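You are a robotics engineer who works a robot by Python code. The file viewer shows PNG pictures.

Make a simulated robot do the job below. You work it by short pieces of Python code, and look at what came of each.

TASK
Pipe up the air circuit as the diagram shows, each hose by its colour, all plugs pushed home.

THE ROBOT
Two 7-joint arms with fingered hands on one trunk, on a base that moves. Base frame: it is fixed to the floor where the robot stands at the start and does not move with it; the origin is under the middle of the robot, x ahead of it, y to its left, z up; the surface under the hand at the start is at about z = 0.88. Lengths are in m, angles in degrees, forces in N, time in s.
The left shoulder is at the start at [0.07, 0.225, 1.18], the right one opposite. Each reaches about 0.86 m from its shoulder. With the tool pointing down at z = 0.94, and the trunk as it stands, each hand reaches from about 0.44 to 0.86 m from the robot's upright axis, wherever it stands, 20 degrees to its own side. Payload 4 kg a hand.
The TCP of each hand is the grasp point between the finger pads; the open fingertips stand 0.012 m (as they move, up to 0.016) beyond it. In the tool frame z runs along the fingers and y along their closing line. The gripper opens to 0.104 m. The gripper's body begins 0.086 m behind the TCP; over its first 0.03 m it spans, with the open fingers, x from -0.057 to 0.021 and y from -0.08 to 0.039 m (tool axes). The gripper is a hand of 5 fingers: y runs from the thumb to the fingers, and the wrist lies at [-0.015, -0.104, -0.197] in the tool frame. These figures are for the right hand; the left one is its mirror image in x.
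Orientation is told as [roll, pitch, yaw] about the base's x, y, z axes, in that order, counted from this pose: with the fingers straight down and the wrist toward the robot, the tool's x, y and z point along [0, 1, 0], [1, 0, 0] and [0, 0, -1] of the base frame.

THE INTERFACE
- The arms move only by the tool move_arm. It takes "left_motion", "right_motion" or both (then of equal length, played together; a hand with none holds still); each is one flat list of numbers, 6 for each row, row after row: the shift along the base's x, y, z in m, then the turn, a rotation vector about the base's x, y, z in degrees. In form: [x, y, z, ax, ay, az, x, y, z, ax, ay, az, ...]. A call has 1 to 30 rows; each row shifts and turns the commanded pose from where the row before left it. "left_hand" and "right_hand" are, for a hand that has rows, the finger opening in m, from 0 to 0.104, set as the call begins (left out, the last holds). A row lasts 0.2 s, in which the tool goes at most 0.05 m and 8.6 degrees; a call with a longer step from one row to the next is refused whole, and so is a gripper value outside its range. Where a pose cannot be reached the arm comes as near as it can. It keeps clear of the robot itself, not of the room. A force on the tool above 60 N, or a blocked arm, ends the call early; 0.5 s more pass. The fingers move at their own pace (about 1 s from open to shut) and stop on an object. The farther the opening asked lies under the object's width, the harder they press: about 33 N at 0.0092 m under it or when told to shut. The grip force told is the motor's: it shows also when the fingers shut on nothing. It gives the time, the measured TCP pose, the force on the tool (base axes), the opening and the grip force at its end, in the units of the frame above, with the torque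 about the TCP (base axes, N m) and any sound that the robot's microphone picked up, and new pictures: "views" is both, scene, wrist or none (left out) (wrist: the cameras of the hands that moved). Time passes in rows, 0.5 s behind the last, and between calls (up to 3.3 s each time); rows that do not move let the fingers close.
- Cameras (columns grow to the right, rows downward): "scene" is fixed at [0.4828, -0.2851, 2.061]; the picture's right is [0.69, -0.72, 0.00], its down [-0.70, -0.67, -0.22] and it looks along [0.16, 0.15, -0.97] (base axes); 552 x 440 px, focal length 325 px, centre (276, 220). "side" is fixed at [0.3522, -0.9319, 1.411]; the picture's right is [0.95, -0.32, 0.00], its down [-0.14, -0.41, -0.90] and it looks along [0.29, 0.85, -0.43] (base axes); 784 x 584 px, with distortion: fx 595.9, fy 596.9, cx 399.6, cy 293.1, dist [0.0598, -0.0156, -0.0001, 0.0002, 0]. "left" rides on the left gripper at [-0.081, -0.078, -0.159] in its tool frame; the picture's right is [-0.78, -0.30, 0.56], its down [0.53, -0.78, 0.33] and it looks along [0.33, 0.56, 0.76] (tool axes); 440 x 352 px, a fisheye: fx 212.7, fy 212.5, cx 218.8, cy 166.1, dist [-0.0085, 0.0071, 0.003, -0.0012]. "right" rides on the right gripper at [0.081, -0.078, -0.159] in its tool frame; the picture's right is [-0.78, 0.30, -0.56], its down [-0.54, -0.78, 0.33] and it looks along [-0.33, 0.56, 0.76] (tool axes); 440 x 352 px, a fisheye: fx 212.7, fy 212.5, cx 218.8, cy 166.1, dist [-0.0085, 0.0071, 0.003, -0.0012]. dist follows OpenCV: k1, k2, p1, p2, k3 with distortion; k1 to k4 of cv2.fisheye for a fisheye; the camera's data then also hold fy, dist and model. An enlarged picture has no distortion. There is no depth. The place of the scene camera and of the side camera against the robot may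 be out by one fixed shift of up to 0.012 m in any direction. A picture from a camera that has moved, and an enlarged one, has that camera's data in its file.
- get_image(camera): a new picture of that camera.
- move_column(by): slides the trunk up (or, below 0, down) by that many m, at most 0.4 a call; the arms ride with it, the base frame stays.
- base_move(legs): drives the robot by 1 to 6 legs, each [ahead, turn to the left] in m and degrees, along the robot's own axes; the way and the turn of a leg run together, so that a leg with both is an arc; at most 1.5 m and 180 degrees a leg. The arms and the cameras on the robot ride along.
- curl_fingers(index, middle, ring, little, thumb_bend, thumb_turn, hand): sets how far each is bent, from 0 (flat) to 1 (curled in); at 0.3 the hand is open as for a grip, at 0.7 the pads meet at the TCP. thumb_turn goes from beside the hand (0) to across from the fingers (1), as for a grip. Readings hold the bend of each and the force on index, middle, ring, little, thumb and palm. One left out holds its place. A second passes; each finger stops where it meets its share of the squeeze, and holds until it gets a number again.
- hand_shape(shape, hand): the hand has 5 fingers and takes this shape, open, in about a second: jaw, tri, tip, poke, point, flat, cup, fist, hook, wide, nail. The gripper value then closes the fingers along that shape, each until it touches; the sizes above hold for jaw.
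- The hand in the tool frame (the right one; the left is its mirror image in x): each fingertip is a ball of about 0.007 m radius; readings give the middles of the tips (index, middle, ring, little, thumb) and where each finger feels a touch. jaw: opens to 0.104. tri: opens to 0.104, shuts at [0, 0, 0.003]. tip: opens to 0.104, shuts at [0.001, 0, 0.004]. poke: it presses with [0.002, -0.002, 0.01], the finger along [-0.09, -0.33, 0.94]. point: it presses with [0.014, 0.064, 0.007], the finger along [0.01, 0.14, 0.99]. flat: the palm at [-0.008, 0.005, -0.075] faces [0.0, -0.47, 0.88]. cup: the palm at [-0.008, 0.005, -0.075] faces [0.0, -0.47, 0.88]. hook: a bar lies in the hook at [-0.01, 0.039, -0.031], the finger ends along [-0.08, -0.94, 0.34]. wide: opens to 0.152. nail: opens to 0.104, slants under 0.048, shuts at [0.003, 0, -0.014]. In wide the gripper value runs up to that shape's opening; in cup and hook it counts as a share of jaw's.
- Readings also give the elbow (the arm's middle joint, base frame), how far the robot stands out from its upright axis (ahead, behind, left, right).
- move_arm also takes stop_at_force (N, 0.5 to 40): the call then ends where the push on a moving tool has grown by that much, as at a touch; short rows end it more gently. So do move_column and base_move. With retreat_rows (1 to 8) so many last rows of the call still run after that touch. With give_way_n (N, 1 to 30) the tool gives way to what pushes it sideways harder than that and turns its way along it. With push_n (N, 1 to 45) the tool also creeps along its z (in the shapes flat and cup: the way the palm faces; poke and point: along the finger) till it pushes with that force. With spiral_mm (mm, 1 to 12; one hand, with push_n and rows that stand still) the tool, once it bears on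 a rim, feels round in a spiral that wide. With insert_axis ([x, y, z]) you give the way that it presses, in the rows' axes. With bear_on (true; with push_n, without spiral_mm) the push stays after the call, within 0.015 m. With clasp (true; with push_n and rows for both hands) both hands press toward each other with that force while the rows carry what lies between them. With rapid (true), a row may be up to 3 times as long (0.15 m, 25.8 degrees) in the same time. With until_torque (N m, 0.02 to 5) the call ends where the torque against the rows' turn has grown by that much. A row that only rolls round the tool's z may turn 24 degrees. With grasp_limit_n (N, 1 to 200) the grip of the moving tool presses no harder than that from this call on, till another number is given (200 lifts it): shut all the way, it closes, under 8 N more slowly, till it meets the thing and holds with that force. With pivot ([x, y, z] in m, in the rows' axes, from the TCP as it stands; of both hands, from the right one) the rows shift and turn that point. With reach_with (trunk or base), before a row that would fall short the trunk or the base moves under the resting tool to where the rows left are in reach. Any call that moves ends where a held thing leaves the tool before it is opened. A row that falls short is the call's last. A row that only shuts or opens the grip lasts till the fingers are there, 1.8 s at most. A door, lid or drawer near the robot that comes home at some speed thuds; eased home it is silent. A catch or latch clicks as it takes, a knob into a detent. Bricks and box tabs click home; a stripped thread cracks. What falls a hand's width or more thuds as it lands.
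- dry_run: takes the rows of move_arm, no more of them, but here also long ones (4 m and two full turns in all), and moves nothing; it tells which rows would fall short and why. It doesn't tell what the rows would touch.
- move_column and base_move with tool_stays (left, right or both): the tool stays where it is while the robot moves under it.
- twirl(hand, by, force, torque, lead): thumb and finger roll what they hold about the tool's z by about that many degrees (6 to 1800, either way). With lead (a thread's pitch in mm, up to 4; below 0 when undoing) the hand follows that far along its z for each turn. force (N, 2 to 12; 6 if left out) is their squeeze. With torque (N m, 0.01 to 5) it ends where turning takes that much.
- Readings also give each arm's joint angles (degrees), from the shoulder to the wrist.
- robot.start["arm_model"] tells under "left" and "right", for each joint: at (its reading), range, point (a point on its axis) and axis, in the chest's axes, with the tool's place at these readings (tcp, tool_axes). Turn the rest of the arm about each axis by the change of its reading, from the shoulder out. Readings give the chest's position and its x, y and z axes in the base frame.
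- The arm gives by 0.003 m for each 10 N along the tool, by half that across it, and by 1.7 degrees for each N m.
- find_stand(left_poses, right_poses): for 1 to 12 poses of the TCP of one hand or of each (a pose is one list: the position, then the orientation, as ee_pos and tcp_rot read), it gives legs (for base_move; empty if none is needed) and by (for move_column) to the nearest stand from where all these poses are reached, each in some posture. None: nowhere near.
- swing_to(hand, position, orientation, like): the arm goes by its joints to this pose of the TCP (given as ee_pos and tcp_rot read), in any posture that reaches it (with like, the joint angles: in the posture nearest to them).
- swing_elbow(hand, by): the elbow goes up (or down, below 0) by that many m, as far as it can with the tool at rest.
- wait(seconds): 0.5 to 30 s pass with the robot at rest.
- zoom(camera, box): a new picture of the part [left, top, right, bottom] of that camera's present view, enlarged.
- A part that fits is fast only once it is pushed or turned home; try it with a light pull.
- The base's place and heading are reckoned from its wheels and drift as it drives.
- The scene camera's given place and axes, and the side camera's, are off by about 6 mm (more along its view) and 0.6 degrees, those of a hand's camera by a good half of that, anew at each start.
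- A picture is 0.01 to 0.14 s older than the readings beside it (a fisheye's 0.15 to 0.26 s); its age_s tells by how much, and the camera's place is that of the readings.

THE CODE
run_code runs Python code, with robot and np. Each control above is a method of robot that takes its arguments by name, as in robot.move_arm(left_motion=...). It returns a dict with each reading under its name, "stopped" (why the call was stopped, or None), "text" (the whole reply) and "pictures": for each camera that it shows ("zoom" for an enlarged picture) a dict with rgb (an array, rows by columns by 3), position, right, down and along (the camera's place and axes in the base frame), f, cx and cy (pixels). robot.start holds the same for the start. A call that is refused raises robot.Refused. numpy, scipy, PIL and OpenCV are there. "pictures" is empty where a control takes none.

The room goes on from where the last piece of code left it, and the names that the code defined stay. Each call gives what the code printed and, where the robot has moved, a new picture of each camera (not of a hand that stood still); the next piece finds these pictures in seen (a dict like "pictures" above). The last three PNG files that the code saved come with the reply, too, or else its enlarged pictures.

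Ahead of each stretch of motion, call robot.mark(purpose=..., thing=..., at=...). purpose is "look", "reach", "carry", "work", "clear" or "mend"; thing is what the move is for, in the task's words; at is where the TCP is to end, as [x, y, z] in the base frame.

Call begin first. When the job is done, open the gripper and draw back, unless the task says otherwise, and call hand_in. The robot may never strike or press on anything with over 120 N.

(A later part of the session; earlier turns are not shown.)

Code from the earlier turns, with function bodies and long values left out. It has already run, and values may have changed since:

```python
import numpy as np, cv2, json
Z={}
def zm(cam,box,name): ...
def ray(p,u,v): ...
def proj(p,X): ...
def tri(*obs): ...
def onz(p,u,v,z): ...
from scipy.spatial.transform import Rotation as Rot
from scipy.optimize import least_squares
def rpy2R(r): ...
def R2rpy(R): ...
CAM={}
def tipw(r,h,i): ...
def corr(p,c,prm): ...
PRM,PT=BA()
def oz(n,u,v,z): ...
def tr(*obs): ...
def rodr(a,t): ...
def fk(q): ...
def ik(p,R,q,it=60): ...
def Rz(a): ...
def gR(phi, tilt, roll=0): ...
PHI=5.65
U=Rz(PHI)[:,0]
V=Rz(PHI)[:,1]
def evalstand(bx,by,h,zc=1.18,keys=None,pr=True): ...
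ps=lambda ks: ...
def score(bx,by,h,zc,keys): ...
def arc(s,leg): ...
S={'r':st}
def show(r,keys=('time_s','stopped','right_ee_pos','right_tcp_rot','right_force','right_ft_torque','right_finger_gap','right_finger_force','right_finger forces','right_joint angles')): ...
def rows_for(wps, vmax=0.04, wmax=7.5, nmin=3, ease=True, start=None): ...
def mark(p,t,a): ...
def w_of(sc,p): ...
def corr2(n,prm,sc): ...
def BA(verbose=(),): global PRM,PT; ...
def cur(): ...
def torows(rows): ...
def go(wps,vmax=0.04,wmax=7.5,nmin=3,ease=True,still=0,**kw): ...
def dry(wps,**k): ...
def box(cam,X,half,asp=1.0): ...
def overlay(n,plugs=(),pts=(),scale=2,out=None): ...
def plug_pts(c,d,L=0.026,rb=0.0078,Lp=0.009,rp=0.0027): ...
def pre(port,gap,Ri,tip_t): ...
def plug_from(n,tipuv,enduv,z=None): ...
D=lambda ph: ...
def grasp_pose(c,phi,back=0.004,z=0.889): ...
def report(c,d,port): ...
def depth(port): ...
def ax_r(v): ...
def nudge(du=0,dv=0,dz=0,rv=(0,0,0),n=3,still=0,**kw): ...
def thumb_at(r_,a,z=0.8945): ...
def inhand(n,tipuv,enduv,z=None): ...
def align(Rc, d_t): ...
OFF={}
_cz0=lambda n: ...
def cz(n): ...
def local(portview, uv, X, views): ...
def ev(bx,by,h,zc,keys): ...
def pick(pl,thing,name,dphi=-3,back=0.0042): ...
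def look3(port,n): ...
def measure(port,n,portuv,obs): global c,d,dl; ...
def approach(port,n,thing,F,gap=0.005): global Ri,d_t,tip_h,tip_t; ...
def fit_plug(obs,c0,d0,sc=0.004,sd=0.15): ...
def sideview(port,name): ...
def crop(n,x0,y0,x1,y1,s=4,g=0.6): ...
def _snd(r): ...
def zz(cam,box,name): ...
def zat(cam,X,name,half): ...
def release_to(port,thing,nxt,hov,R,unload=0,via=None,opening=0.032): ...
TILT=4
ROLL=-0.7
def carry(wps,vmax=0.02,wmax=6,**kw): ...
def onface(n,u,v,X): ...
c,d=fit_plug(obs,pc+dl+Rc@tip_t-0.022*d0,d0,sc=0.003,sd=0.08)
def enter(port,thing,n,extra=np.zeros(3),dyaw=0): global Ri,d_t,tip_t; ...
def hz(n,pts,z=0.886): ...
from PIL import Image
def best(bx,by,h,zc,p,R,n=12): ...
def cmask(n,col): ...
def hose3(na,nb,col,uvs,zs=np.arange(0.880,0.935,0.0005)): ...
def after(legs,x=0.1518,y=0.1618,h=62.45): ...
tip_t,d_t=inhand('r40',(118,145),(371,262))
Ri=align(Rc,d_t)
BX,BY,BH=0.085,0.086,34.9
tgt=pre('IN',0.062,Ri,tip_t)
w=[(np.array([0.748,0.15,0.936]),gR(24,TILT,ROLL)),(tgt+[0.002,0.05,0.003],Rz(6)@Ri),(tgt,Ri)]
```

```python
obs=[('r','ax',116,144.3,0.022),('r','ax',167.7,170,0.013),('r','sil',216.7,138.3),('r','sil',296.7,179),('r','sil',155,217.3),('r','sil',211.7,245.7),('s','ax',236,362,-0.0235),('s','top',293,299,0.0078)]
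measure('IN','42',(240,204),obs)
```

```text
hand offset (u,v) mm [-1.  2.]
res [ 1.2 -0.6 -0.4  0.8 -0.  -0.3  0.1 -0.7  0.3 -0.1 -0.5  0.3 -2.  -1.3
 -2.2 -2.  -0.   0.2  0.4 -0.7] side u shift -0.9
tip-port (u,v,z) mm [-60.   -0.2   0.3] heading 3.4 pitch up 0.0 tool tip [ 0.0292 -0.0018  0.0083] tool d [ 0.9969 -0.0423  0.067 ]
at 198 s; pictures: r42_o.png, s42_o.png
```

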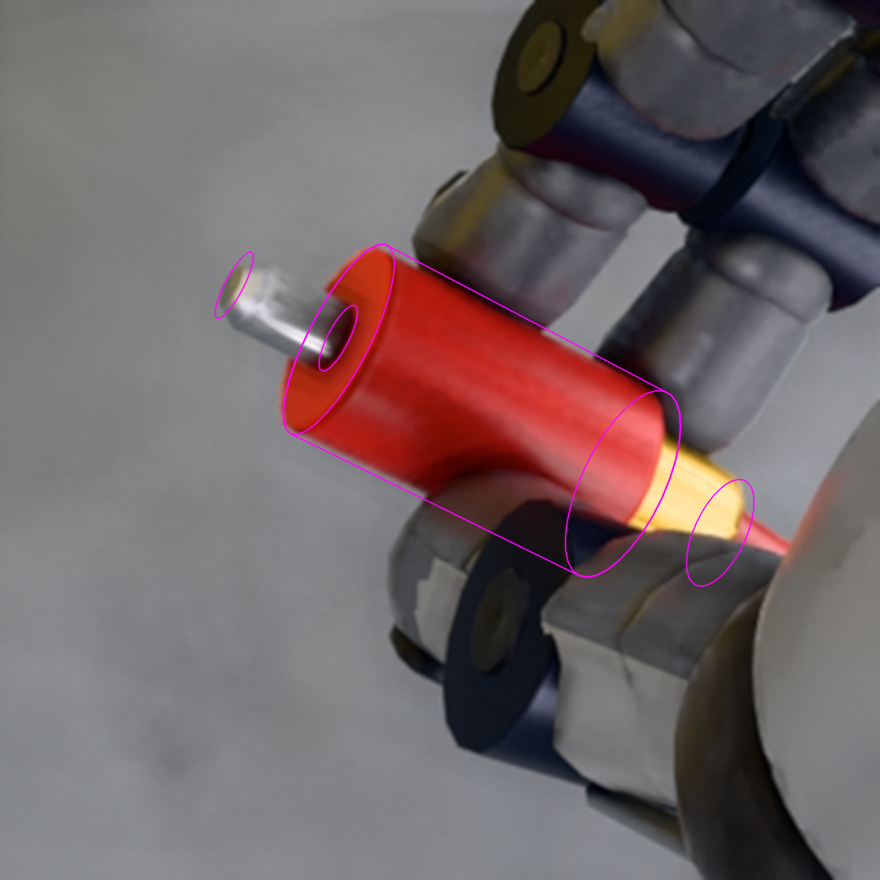

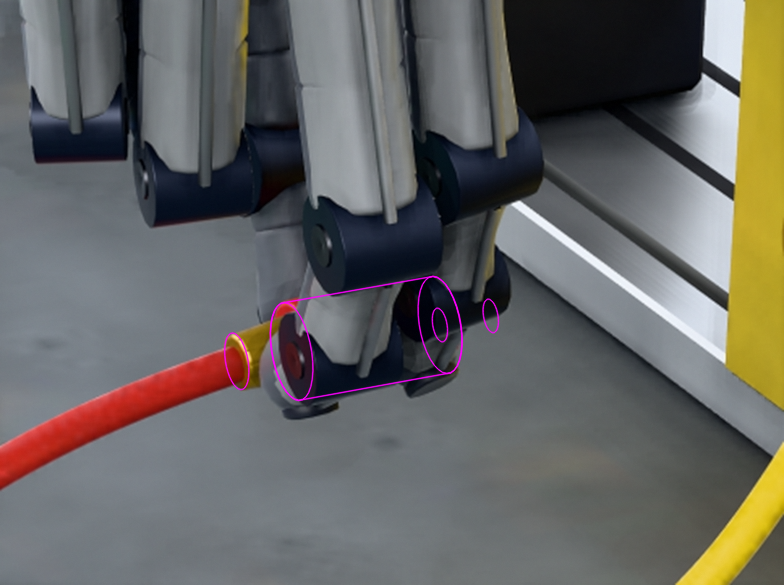

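```python
def fit2(obs,c0,d0,sc=0.004,sd=0.2,rad=0.0076):
    a=np.cross(d0,[0,0,1]);a/=np.linalg.norm(a);b=np.cross(d0,a)
    P={o[0]:cz(o[0]) for o in obs};th=np.linspace(0,2*np.pi,721)
    def un(x):
        d=d0+x[3]*a+x[4]*b;return c0+x[:3],d/np.linalg.norm(d)
    def res(x):
        c,d=un(x);r=list(x[:3]/sc)+list(x[3:5]/sd)+[x[5]/0.003,x[6]/0.0003,x[7]/0.0007]
        R_=rad+x[6]
        for o in obs:
            O_,e=ray(P[o[0]],o[2],o[3])
            if CAM[o[0]]=='side':O_=O_+x[5]*U
            if o[1]=='ax':
                s=o[4]+(x[7] if o[4]>0.02 else 0)
                w=c+s*d-O_;r+=list((w-(w@e)*e)/0.0003)
            elif o[1]=='sil':
                n=np.cross(e,d);n/=np.linalg.norm(n);r.append((abs((c-O_)@n)-R_)/0.00015)
            elif o[1]=='rim':
                cc=c+o[4]*d;X=O_+e*((cc-O_)@d)/(e@d);w=X-cc;rr=np.linalg.norm(w);t=np.cross(d,w/rr)
                n=np.cross(t,e);n/=np.linalg.norm(n);r.append((rr-R_)*abs(n@w/rr)/0.00012)
            else:
                n=np.cross(e,d);n/=np.linalg.norm(n);n*=np.sign(n[2]);r.append(((c-O_)@n-o[4]*(1 if o[1]=='low' else -1))/0.0003)
        return r
    s=least_squares(res,np.zeros(8),x_scale=[.001]*3+[.03]*2+[.001]*3);c,d=un(s.x)
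    print('res',np.round(s.fun,1),'side u shift',round(s.x[5]*1e3,1),'rad',round((rad+s.x[6])*1e3,2),'pin',round(9+s.x[7]*1e3,1));return c,d
A_=lambda x,y:((x+250.5)/3-0.5,(y+250.5)/3-0.5)
ob=[('r42','ax',*A_(98,183),0.022)]+[('r42','sil',*A_(*q)) for q in [(400,165),(640,287),(215,402),(385,487)]]+[('r42','rim',*A_(*q),0.013) for q in [(338,165),(327,225),(300,292),(262,348),(225,385),(240,183),(280,140),(182,290),(173,345)]]+[('s42','ax',236,362,-0.0235),('s42','top',293,299,0.0076)]
c,d=fit2(ob,c,d);report(c,d,'IN');overlay('r42',[(c,d)]);overlay('s42b',[(c,d)],scale=1)
Image.fromarray(cv2.resize(Z['rw']['rgb'],None,fx=4,fy=4,interpolation=cv2.INTER_CUBIC)[550:1250,450:1450]).save('a.png')
```

```text
res [ 0.2  0.1  0.3 -0.2 -0.3  0.1 -1.1 -0.   0.  -0.5  0.2 -0.1  0.5 -1.
  0.1 -0.1 -0.1  0.4 -0.2  0.1 -0.4 -0.8  1.2  0.2  0.1 -0.2 -0.4  0.4] side u shift 0.2 rad 7.26 pin 9.0
tip-port (u,v,z) mm [-59.1   1.2   3. ] heading 5.7 pitch up 3.6 tool tip [ 0.0302 -0.0032  0.0056] tool d [ 0.9968 -0.0803  0.0035]
at 198 s; pictures: r42_o.png, s42b_o.png, a.png
```

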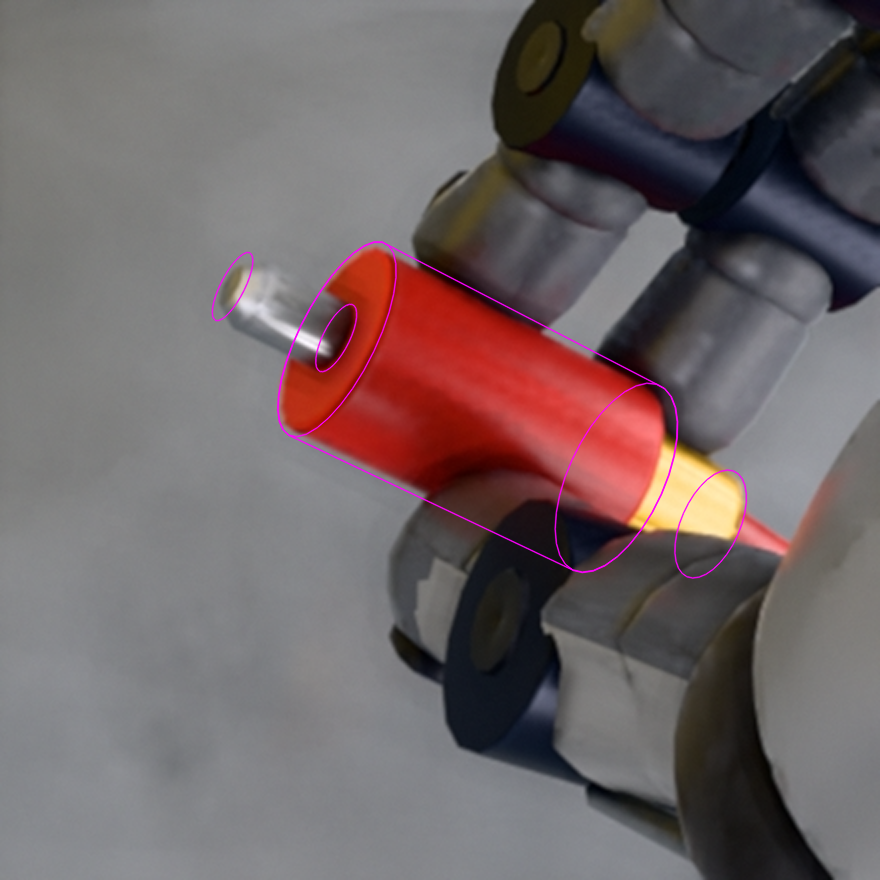

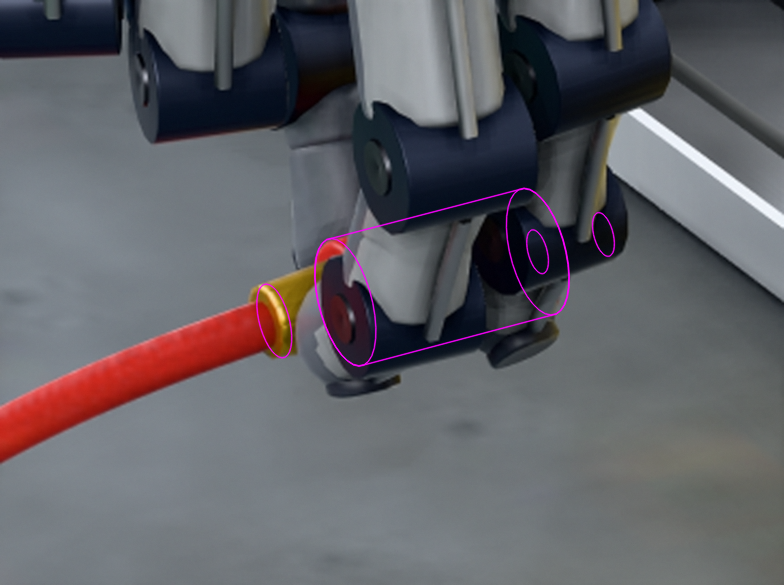

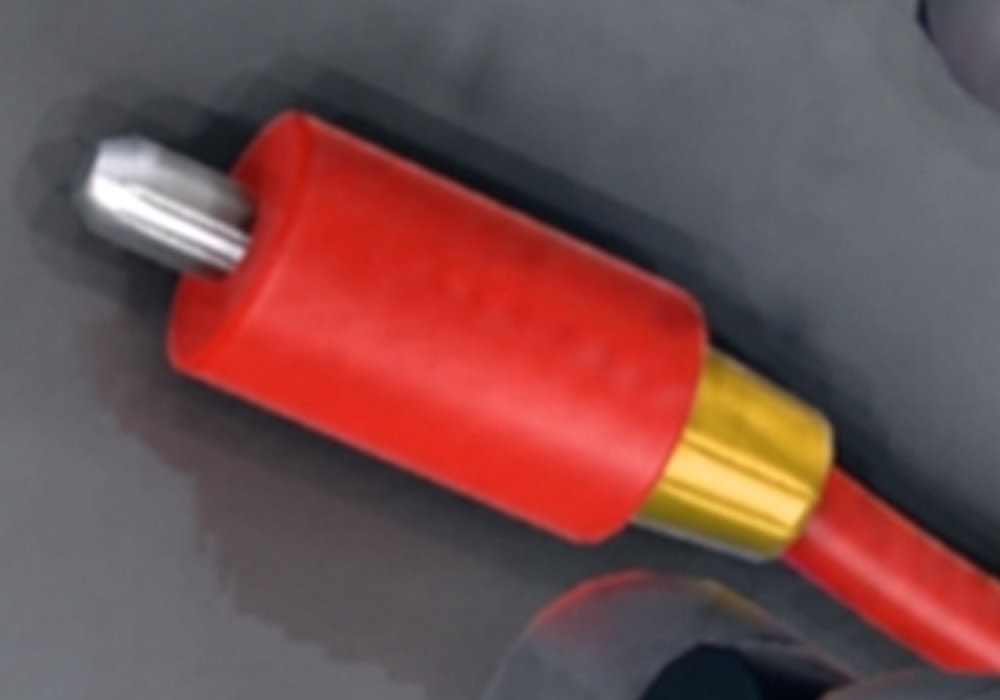

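```python
def enter2(port,thing,n,frac=0.6,extra=np.zeros(3)):
    global tip_t,d_t,Ri
    pc,Rc=cur();tip_t=Rc.T@(c+0.022*d+extra-pc);d_t=Rc.T@d
    ph=np.degrees(np.arctan2(d[1],d[0]));R1=Rz(PHI-ph)@Rc
    Ri=Rot.from_rotvec(frac*np.cross(R1@d_t,U)).as_matrix()@R1
    mark('work',thing,pre(port,-0.009,Ri,tip_t))
    g=-(pc+Rc@tip_t-PT[port])@U
    r=go([(pre(port,(g+0.007)/2,Ri,tip_t),Ri),(pre(port,0.007,Ri,tip_t),Ri)],vmax=0.015);depth(port)
    r=go([(pre(port,0.003,Ri,tip_t),Ri),(pre(port,-0.011,Ri,tip_t),Ri)],vmax=0.004,stop_at_force=6);depth(port)
    print(r['right_fingertips'])
    sideview(port,'s'+n);zz('right',[172,170,242,240],'r'+n)
enter2('IN','red hose plug at throttle IN','43',extra=np.array([0,0,-0.0005]))
```

```text
rows 6
{'time_s': 199.2, 'stopped': None, 'ee_pos': [0.8066, 0.0102, 0.9297], 'tcp_rot': [1.8, -1.2, -89.1], 'force': [-0.1, -0.4, -0.1], 'ft_torque': [0.0, 0.0, 0.02], 'finger_gap': 0.0069, 'finger_force': 8.7, 'finger forces': [4.0, 5.3, 0.0, 0.0, 7.8, 0.1], 'joint angles': [77.9, 44.7, -95.3, 64.4, -115.3, 104.3, -35.1]}
  > right_touch: [[0.0068, 0.0061, 0.0034], [-0.0055, 0.0077, 0.0047], -, -, [0.0003, -0.0077, 0.0042]]
  > right joints allow a turn about the tool's z of: [50.0, -130.0]
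  world [0.8056 0.0206 0.9297] err mm [ 1.6 -0.2 -0.4]
tip-port (u,v,z) mm [-5.5 -0.4 -0.4]
rows 7
{'time_s': 201.0, 'stopped': "stopped in row 6 (right hand): the force on the tool changed by as much as was asked; the commanded pose now lies on the row's line, as far along as the tool got", 'ee_pos': [0.8126, 0.0118, 0.9301], 'tcp_rot': [1.6, -1.1, -89.1], 'force': [-4.5, -0.4, -0.4], 'ft_torque': [0.0, 0.01, 0.01], 'finger_gap': 0.0098, 'finger_force': 12.1, 'finger forces': [5.2, 7.4, 0.0, 0.0, 11.5, 0.0], 'joint angles': [78.0, 43.4, -95.4, 61.1, -115.4, 103.7, -37.0]}
  > right_touch: [[0.0064, 0.0059, 0.0042], [-0.0077, 0.0086, 0.0041], -, -, [0.0001, -0.0072, 0.004]]
  > right joints allow a turn about the tool's z of: [40.0, -130.0]
  > stopped in row 6 (right hand): the force on the tool changed by as much as was asked; the commanded pose now lies on the row's line, as far along as the tool got
  world [0.8116 0.0222 0.9301] err mm [-10.4  -0.4  -0. ]
tip-port (u,v,z) mm [ 0.6  0.7 -0.1]
[[0.0079, 0.0098, 0.0025], [-0.0092, 0.012, 0.0042], [-0.0249, -0.0038, -0.0642], [-0.0371, -0.0065, -0.0704], [-0.0015, -0.0127, 0.0037]]
at 201 s; pictures: scene, right, side, s43.png, s43_o.png, r43.png
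```

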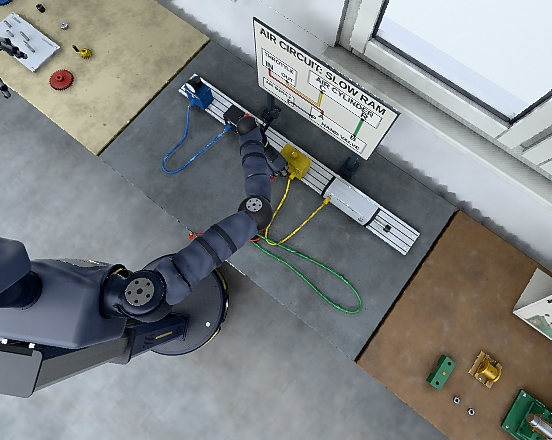

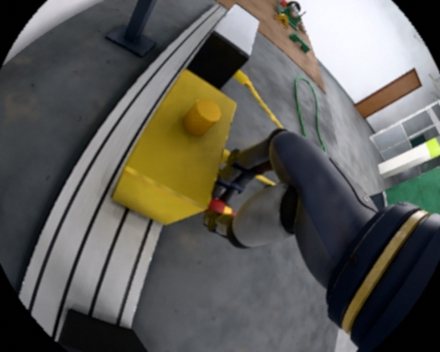

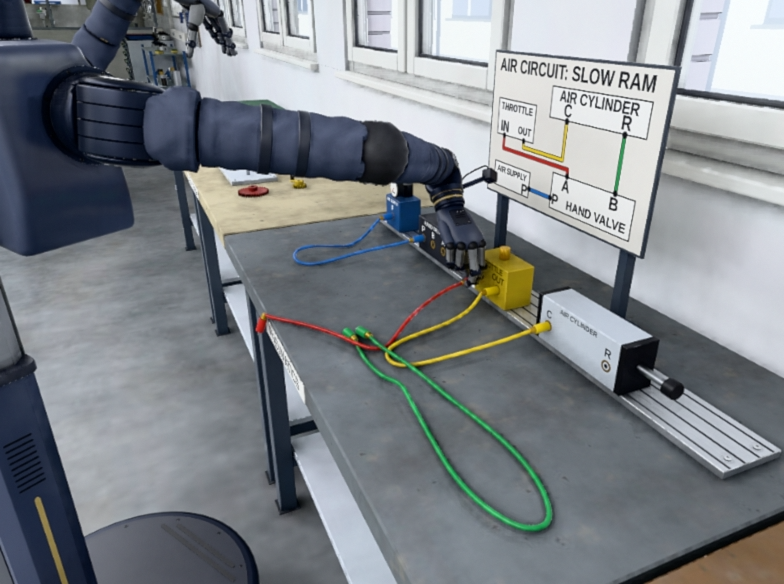

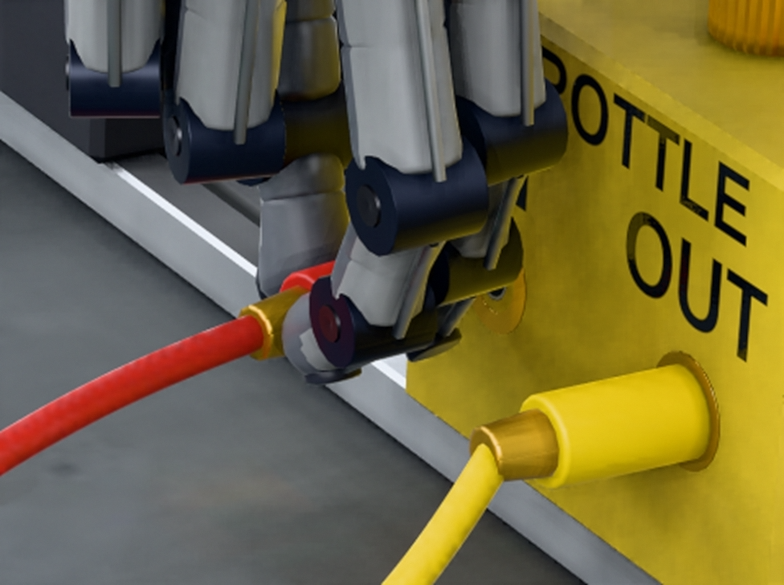

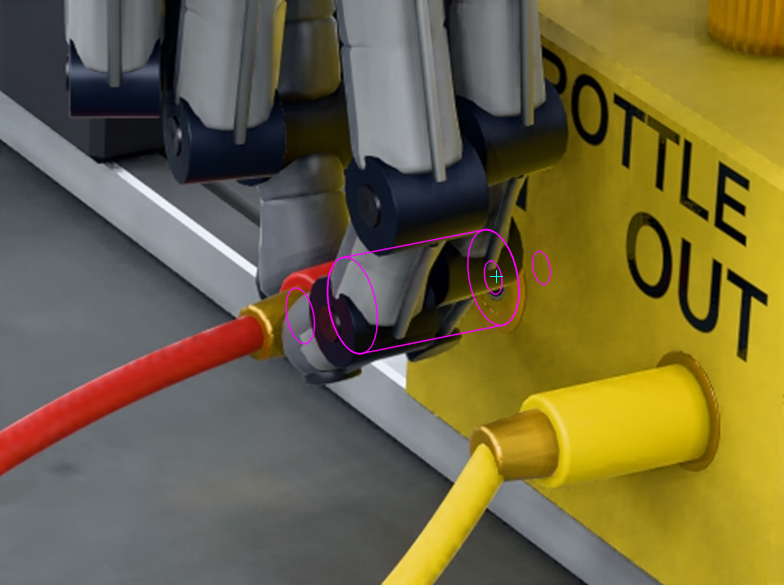

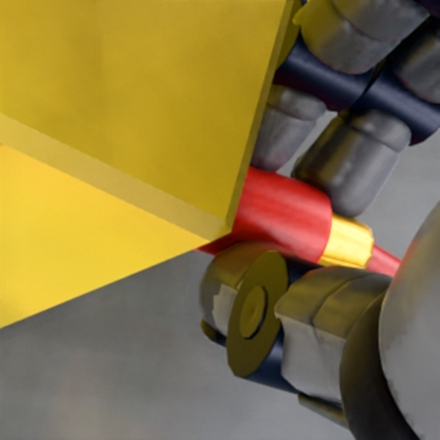

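```python
zz('right',[180,180,240,230],'r43b');zat('side',PT['IN']-0.016*U,'s43b',13)
Image.fromarray(cv2.resize(Z['r43']['rgb'],None,fx=3,fy=3,interpolation=cv2.INTER_CUBIC)[250:1000,250:1300]).save('a.png')
Image.fromarray(cv2.resize(Z['r42p']['rgb'],None,fx=3,fy=3,interpolation=cv2.INTER_CUBIC)[250:1000,250:1300]).save('b.png')
```

```text
at 201 s; pictures: s43b.png, a.png, b.png
```

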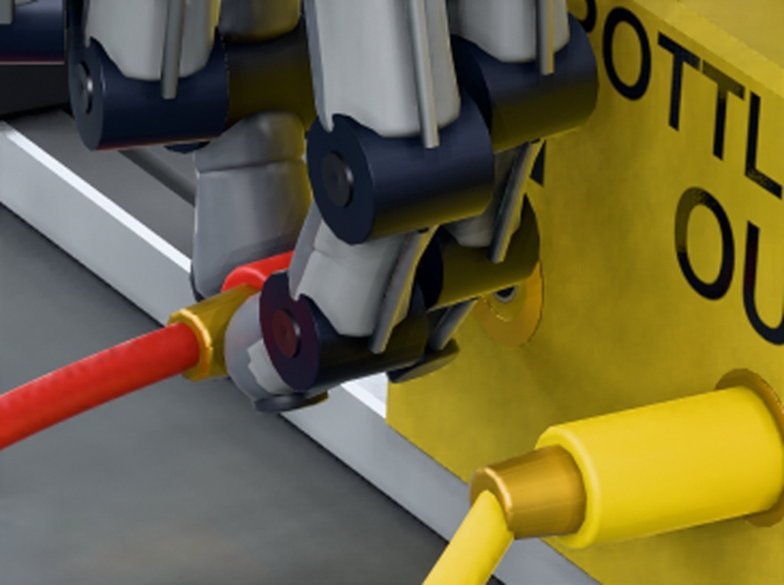

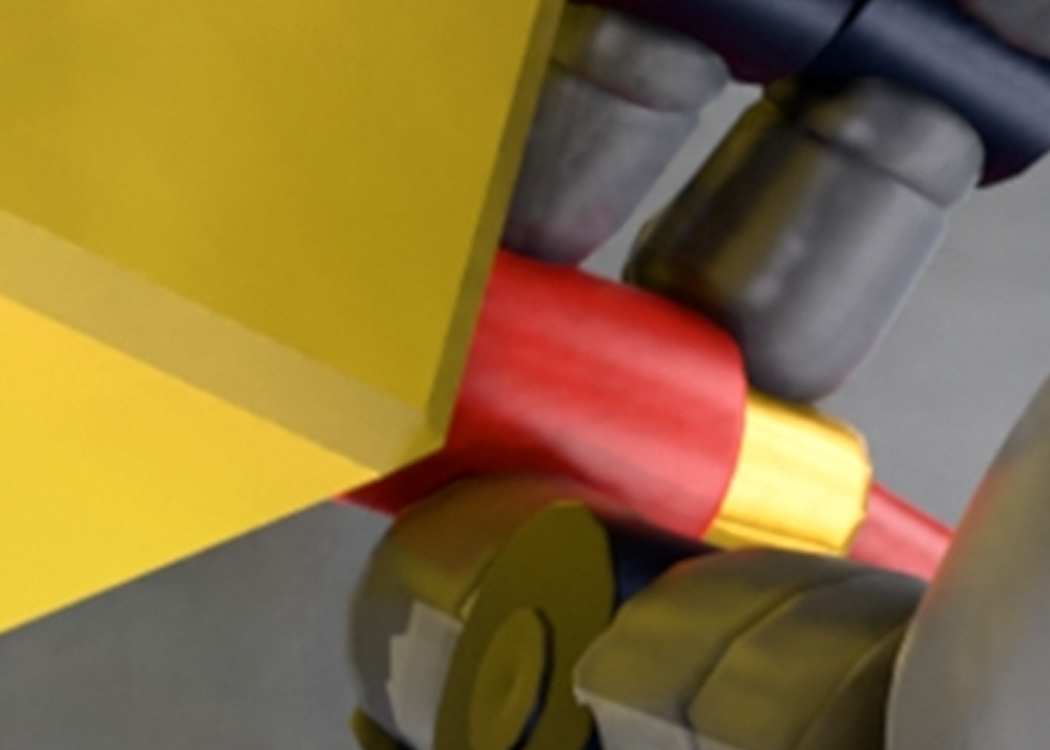

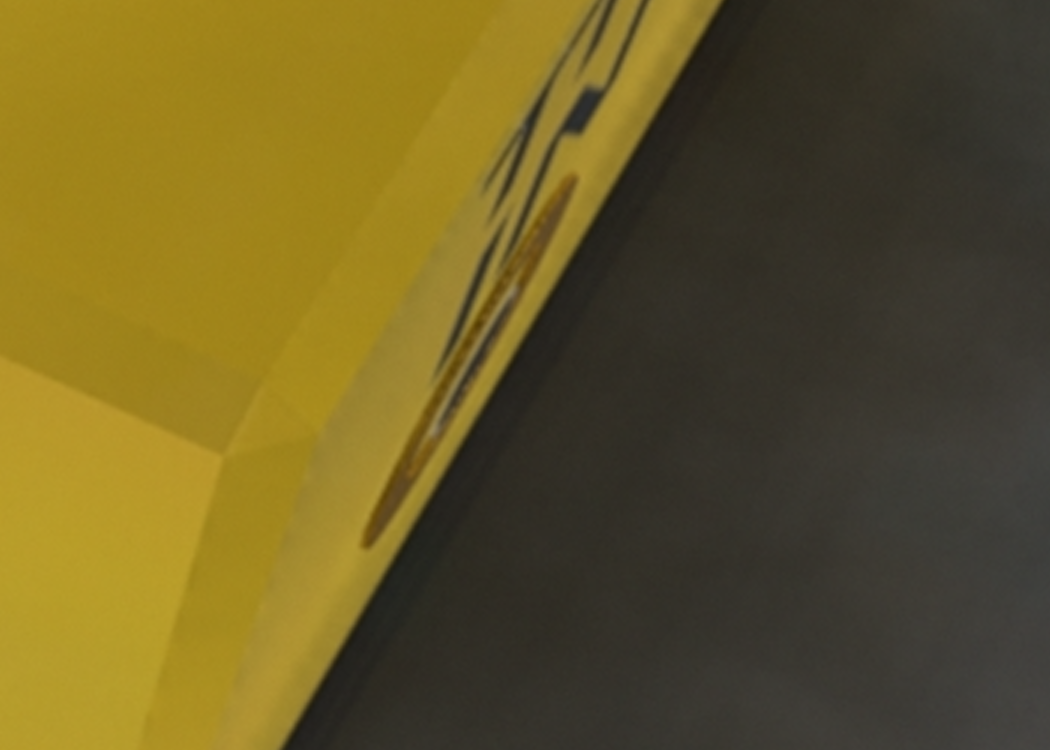

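```python
Fp=PT['IN']+0.0005*U
zt_=onface('s43',660,95,Fp)[2];print(zt_,onface('s43',770,163,Fp)[2])
K_=oz('r42p',*A_(317,435),zt_);K2=oz('r42p',*A_(225,455),zt_);print(K_,(K_-PT['IN'])@U,(K_-PT['IN'])@V,(K2-PT['IN'])@U,(K2-PT['IN'])@V)
dl=local('r43',A_(380,474),K2,[]);dl=local('r43',A_(445,445),K_,[])
pc,Rc=cur();d0=Rc@d_t
ob=[('r43','sil',*A_(*q)) for q in [(500,247),(580,268),(660,295),(335,500),(385,515)]]+[('r43','rim',*A_(*q),-0.0122) for q in [(748,390),(738,460),(708,530)]]+[('s43b','ax',190,345,-0.0235),('s43b','top',255,262,0.0074),('s43b','top',288,252,0.0074)]
c,d=fit2(ob,pc+dl+Rc@tip_t-0.022*d0,d0,rad=0.0073);report(c,d,'IN');overlay('r43',[(c,d)],[PT['IN']]);overlay('s43b',[(c,d)],[PT['IN']],scale=1)
```

```text
0.9721183853025647 0.972570295751885
[0.8384 0.0508 0.9721] -0.0003049197950351808 0.025845203559444432 0.0015986669052603913 0.027641753317869378
hand offset (u,v) mm [-2.   2.2]
hand offset (u,v) mm [-1.7  2.4]
res [-0.1 -0.3  0.1 -0.8  0.1 -0.6 -0.2  0.  -0.5  0.6 -0.3 -0.2  0.3  0.5
 -0.1 -0.3 -0.1  0.  -0.   0.1 -0. ] side u shift -1.7 rad 7.24 pin 9.0
tip-port (u,v,z) mm [-2.   5.3 -0.4] heading 15.0 pitch up 0.1 tool tip [ 0.0271 -0.0076  0.0062] tool d [ 0.9701 -0.242   0.0215]
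at 201 s; pictures: r43_o.png, s43b_o.png
```

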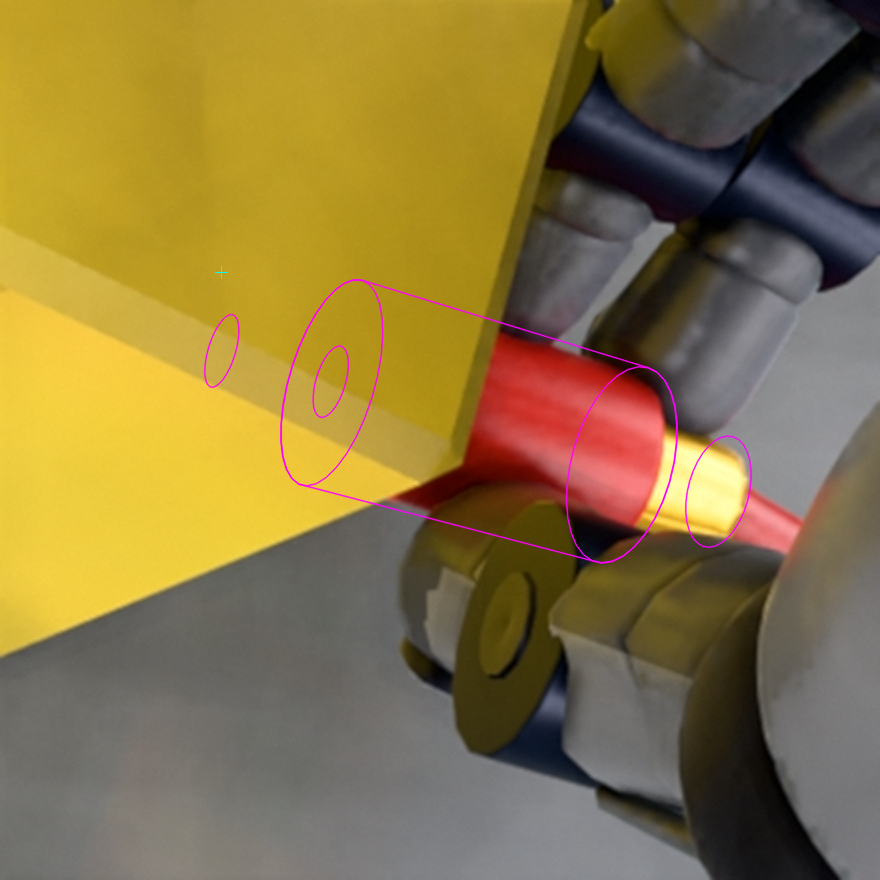

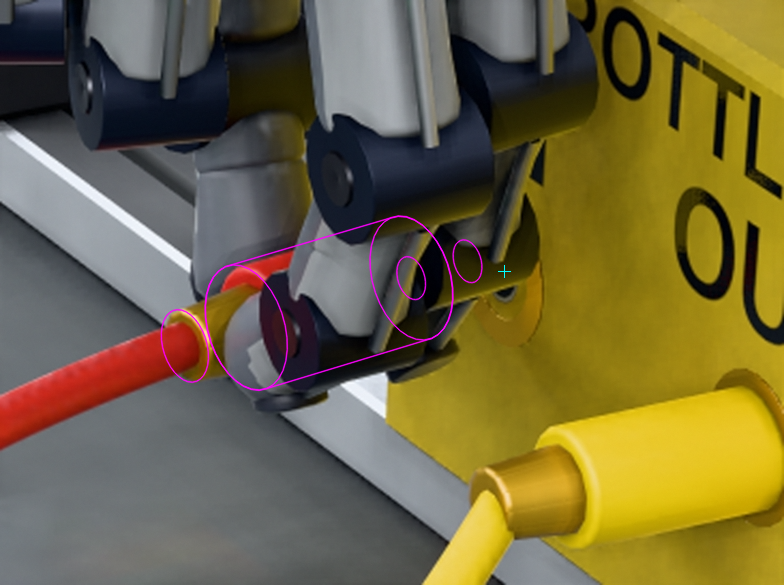

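```python
pc,Rc=cur();tip_t=Rc.T@(c+0.022*d-pc);d_t=Rc.T@d
Ri=Rz(-7)@Rc
mark('mend','red hose plug at throttle IN',pre('IN',0.007,Ri,tip_t))
r=go([(pc-0.004*U,Rc),(pre('IN',0.008,Ri,tip_t)+0.001*V,Ri)],vmax=0.005);print(r['right_fingertips'])
zz('right',[172,170,242,240],'r44');zat('side',PT['IN']-0.022*U,'s44',13)
def big(n,out='a.png'):Image.fromarray(cv2.resize(Z[n]['rgb'],None,fx=3,fy=3,interpolation=cv2.INTER_CUBIC)[250:1000,250:1300]).save(out)
big('r44')
```

```text
rows 4
{'time_s': 202.4, 'stopped': None, 'ee_pos': [0.809, 0.0117, 0.9302], 'tcp_rot': [1.9, -1.1, -96.1], 'force': [0.6, -0.2, 0.2], 'ft_torque': [0.03, -0.03, 0.03], 'finger_gap': 0.01, 'finger_force': 7.9, 'finger forces': [4.4, 4.4, 0.1, 0.0, 8.3, 0.0], 'joint angles': [77.6, 42.2, -94.0, 58.3, -113.1, 106.2, -32.3]}
  > right_touch: [[0.0076, 0.0062, 0.0043], [-0.0048, 0.0061, 0.0041], -, -, [0.0016, -0.0082, 0.0042]]
  > right joints allow a turn about the tool's z of: [40.0, -130.0]
  world [0.808  0.0221 0.9302] err mm [ 2.7  1.4 -0.3]
[[0.0088, 0.0113, 0.0033], [-0.0079, 0.0109, 0.0028], [-0.0249, -0.0038, -0.0642], [-0.0371, -0.0065, -0.0704], [0.002, -0.0136, 0.003]]
at 202 s; pictures: scene, right, side, r44.png, s44.png, a.png
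```

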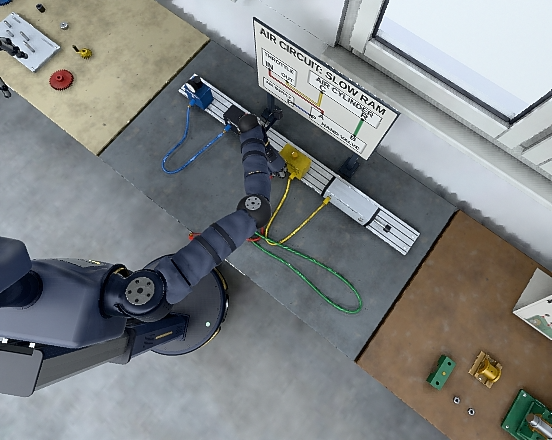

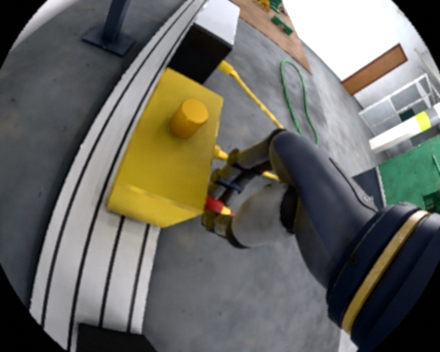

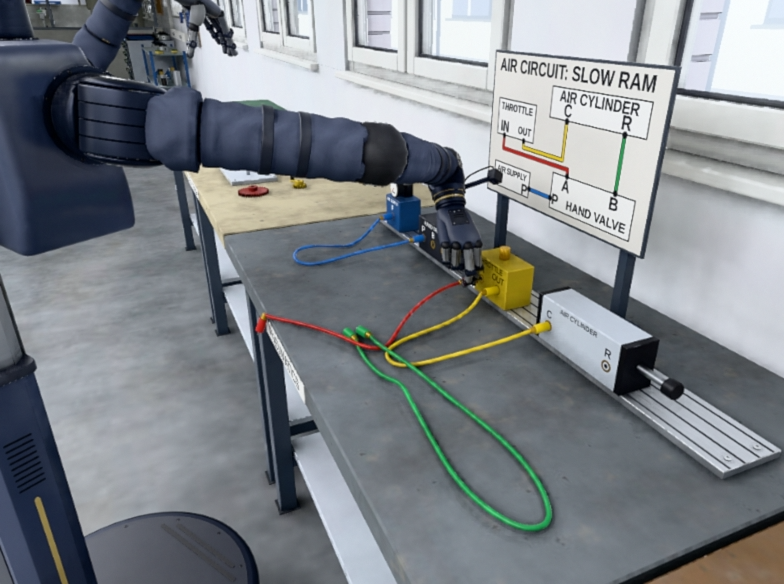

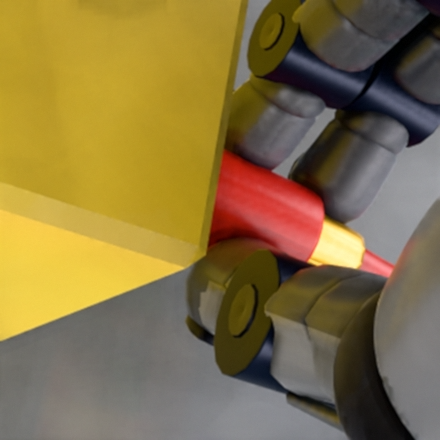

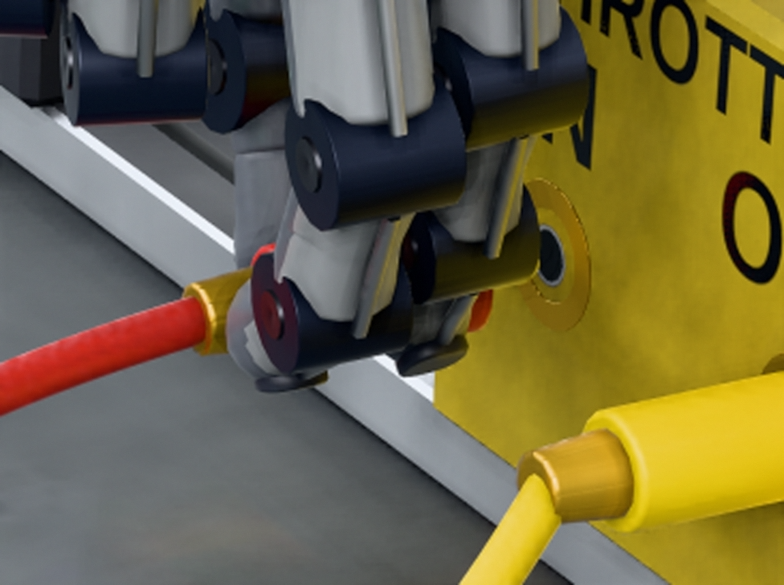

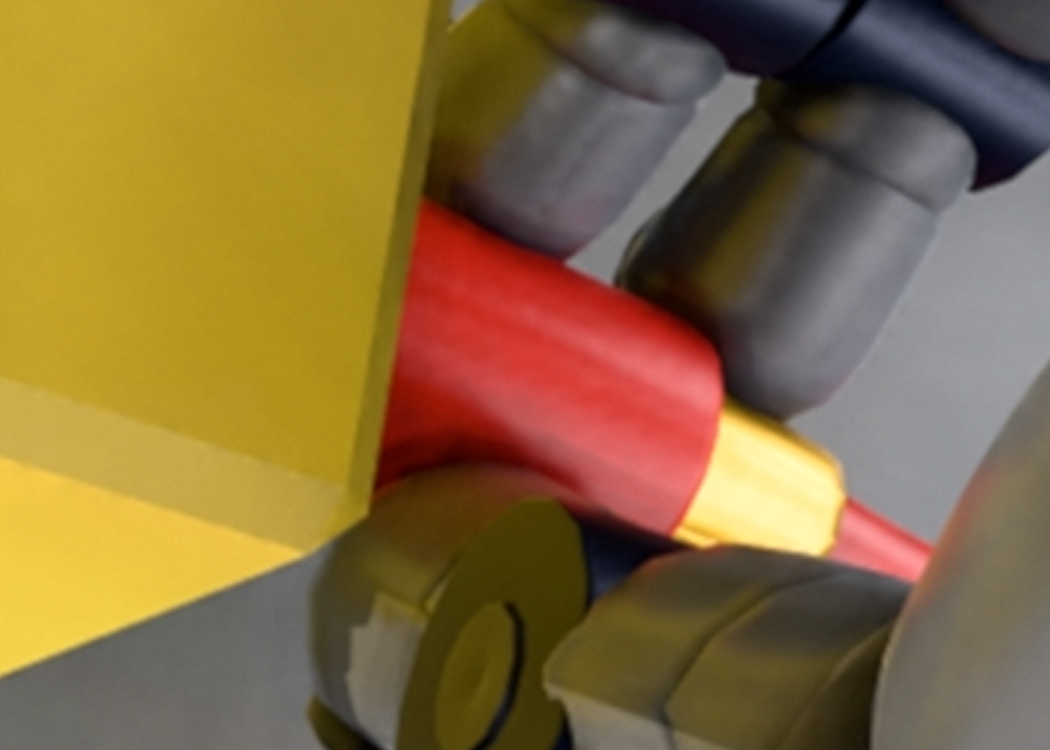

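```python
dl=local('r44',A_(302,551),K2,[]);dl=local('r44',A_(368,513),K_,[])
pc,Rc=cur();d0=Rc@d_t
ob=[('r44','sil',*A_(*q)) for q in [(425,198),(565,264),(640,298)]]+[('r44','rim',*A_(*q),-0.0122) for q in [(722,390),(712,455),(680,525)]]+[('s44','ax',204,318,-0.0235),('s44','top',272,243,0.0073),('s44','low',470,332,0.0073),('s44','rim',492,305,0.013)]
c,d=fit2(ob,pc+dl+Rc@tip_t-0.022*d0,d0,rad=0.00725);report(c,d,'IN');overlay('r44',[(c,d)],[PT['IN']]);overlay('s44',[(c,d)],[PT['IN']],scale=1)
```

```text
hand offset (u,v) mm [-2.1  4.9]
hand offset (u,v) mm [-1.7  5.1]
res [ 0.5 -1.3  0.1  0.5 -0.  -0.9 -0.5  0.   1.4 -0.2 -0.6 -0.7  0.1  0.6
 -2.4  1.  -0.1 -0.2  0.9 -1.1] side u shift -2.6 rad 7.09 pin 9.0
tip-port (u,v,z) mm [-5.3 -0.3  0.4] heading 2.1 pitch up 0.8 tool tip [ 0.0274 -0.0052  0.0058] tool d [ 0.9901 -0.1394  0.0156]
at 202 s; pictures: r44_o.png, s44_o.png
```

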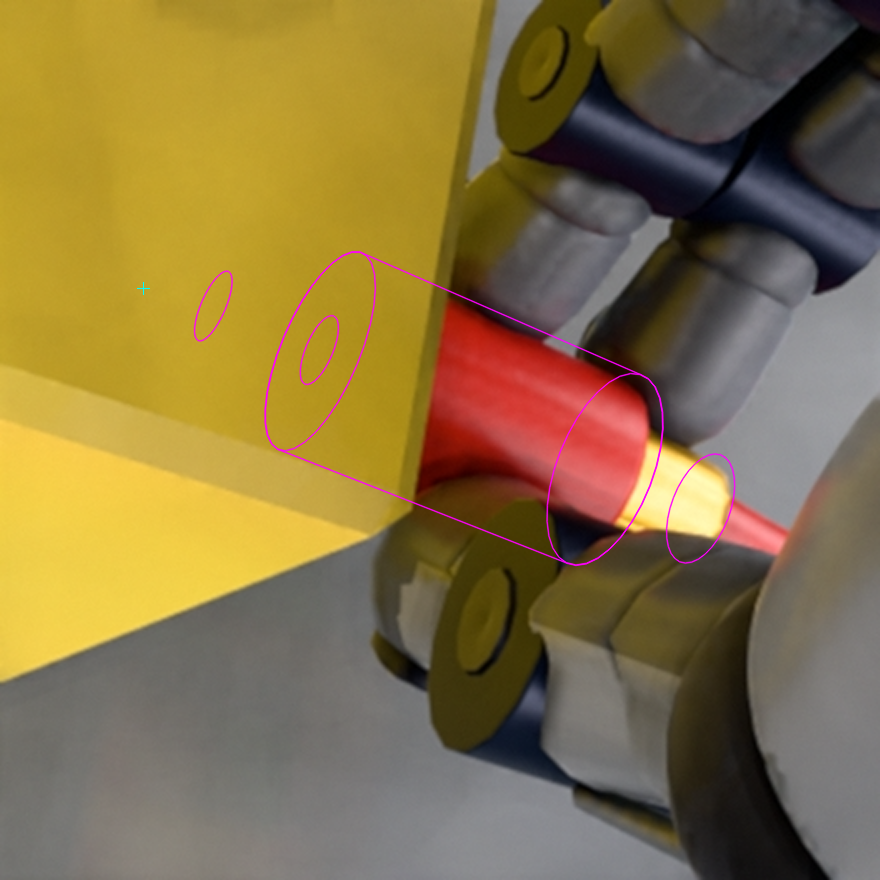

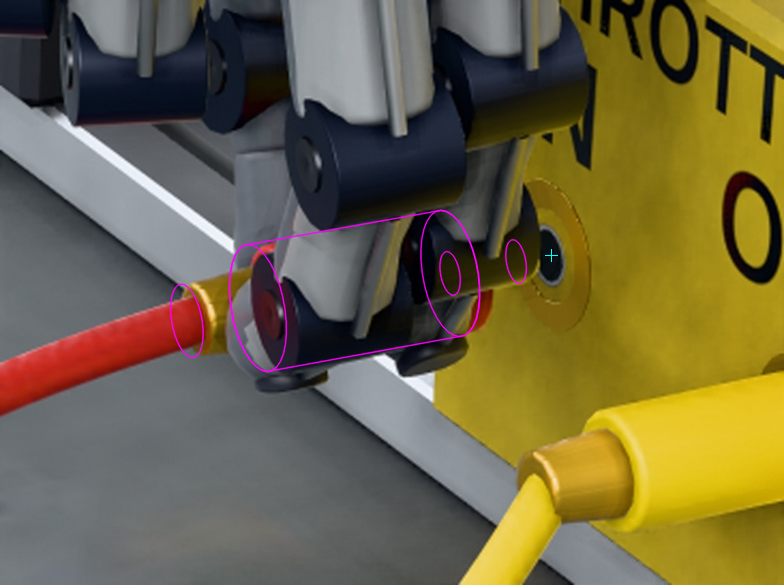

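```python
zz('right',[95,150,225,280],'r44w');OFF['r44w']=OFF['r44']
vert=[np.r_[K_[:2],z] for z in (0.972,0.95,0.925,0.90)]+[np.r_[K2[:2],z] for z in (0.972,0.95,0.925,0.90)]
overlay('r42p',[],vert+[PT['IN']]);overlay('r44w',[],vert+[PT['IN']])
```

```text
at 202 s; pictures: r44w.png, r42p_o.png, r44w_o.png
```

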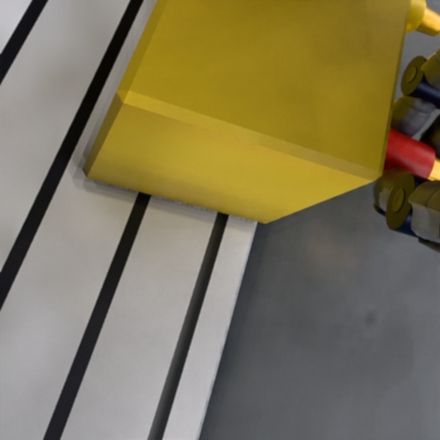

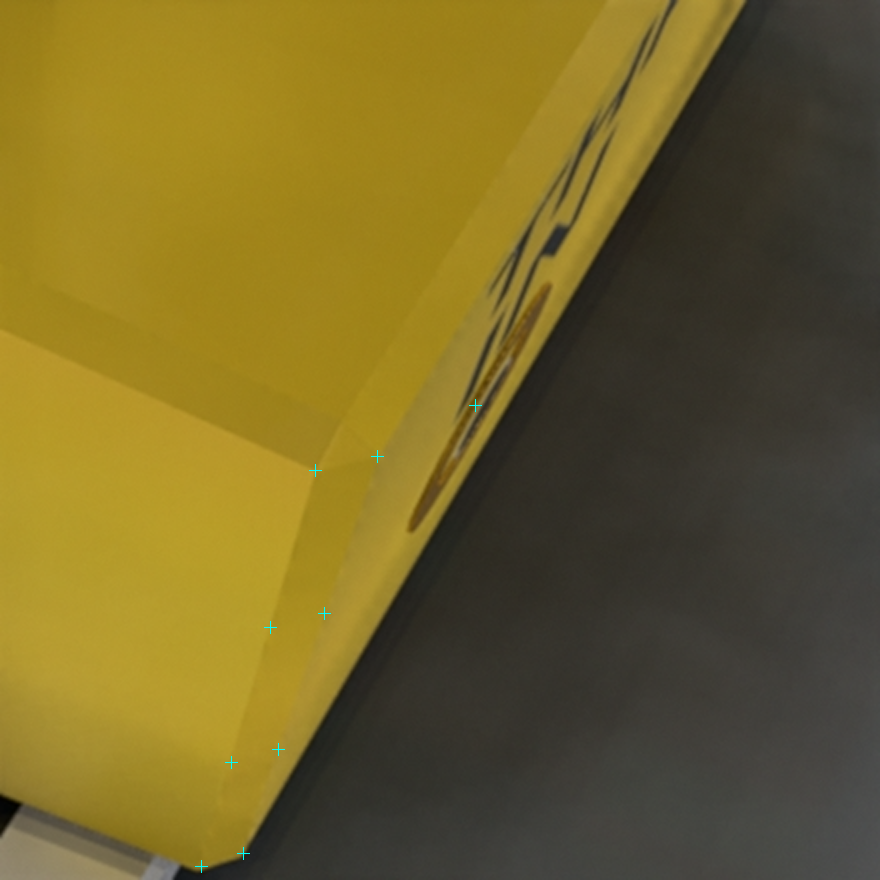

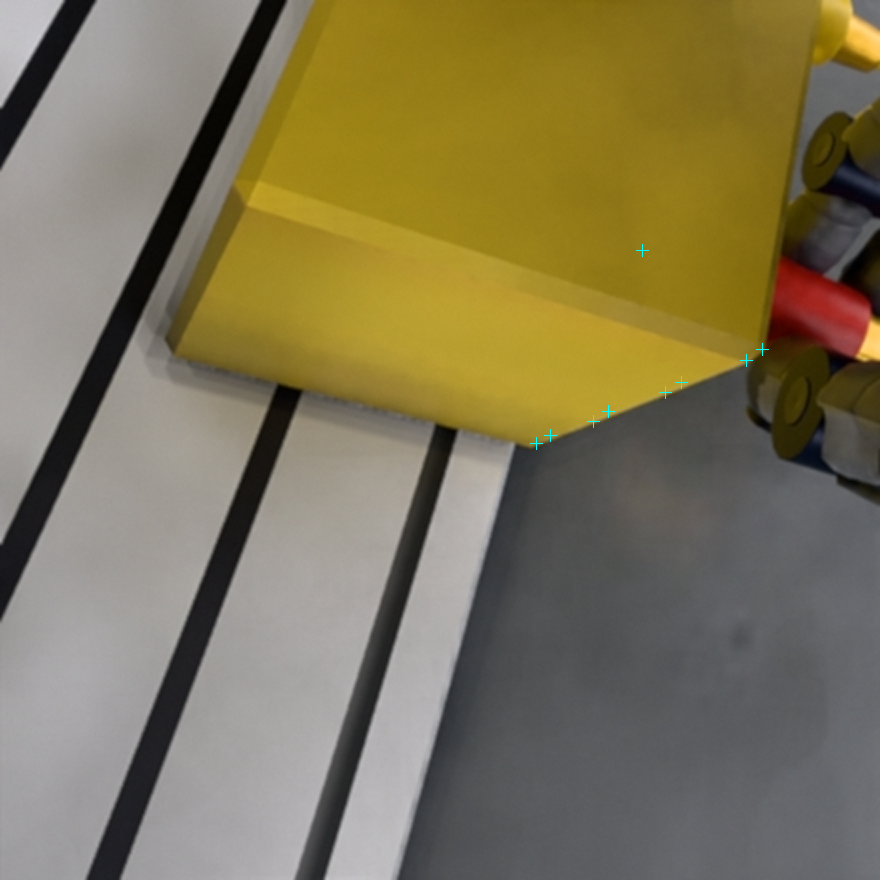

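```python
pc,Rc=cur();tip_t=Rc.T@(c+0.022*d+0.0012*U-0.0005*V-pc);d_t=Rc.T@d;Ri=Rc
mark('work','red hose plug at throttle IN',pre('IN',-0.009,Ri,tip_t))
r=go([(pre('IN',0.002,Ri,tip_t),Ri),(pre('IN',-0.012,Ri,tip_t),Ri)],vmax=0.003,stop_at_force=6);depth('IN');print(r['right_fingertips'])
sideview('IN','s45');zz('right',[172,170,242,240],'r45')
```

```text
rows 8
{'time_s': 204.2, 'stopped': "stopped in row 6 (right hand): the force on the tool changed by as much as was asked; the commanded pose now lies on the row's line, as far along as the tool got", 'ee_pos': [0.8162, 0.0134, 0.9299], 'tcp_rot': [1.6, -1.3, -96.1], 'force': [-1.7, 0.3, -0.7], 'ft_torque': [0.0, -0.03, 0.03], 'finger_gap': 0.0099, 'finger_force': 11.6, 'finger forces': [5.4, 6.2, 0.0, 0.0, 11.3, 0.0], 'joint angles': [77.6, 40.5, -94.2, 54.6, -113.4, 105.6, -34.4]}
  > right_touch: [[0.007, 0.0057, 0.0037], [-0.0077, 0.0073, 0.0037], -, -, [0.0016, -0.0076, 0.0043]]
  > right joints allow a turn about the tool's z of: [30.0, -130.0]
  > stopped in row 6 (right hand): the force on the tool changed by as much as was asked; the commanded pose now lies on the row's line, as far along as the tool got
  world [0.8152 0.0238 0.9299] err mm [-8.8 -0.7  0.1]
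tip-port (u,v,z) mm [ 3.2  0.2 -0.1]
[[0.0081, 0.0109, 0.0033], [-0.0091, 0.0111, 0.004], [-0.0249, -0.0038, -0.0642], [-0.0371, -0.0065, -0.0704], [0.0008, -0.0115, 0.0033]]
at 204 s; pictures: scene, right, side, s45.png, s45_o.png, r45.png
```

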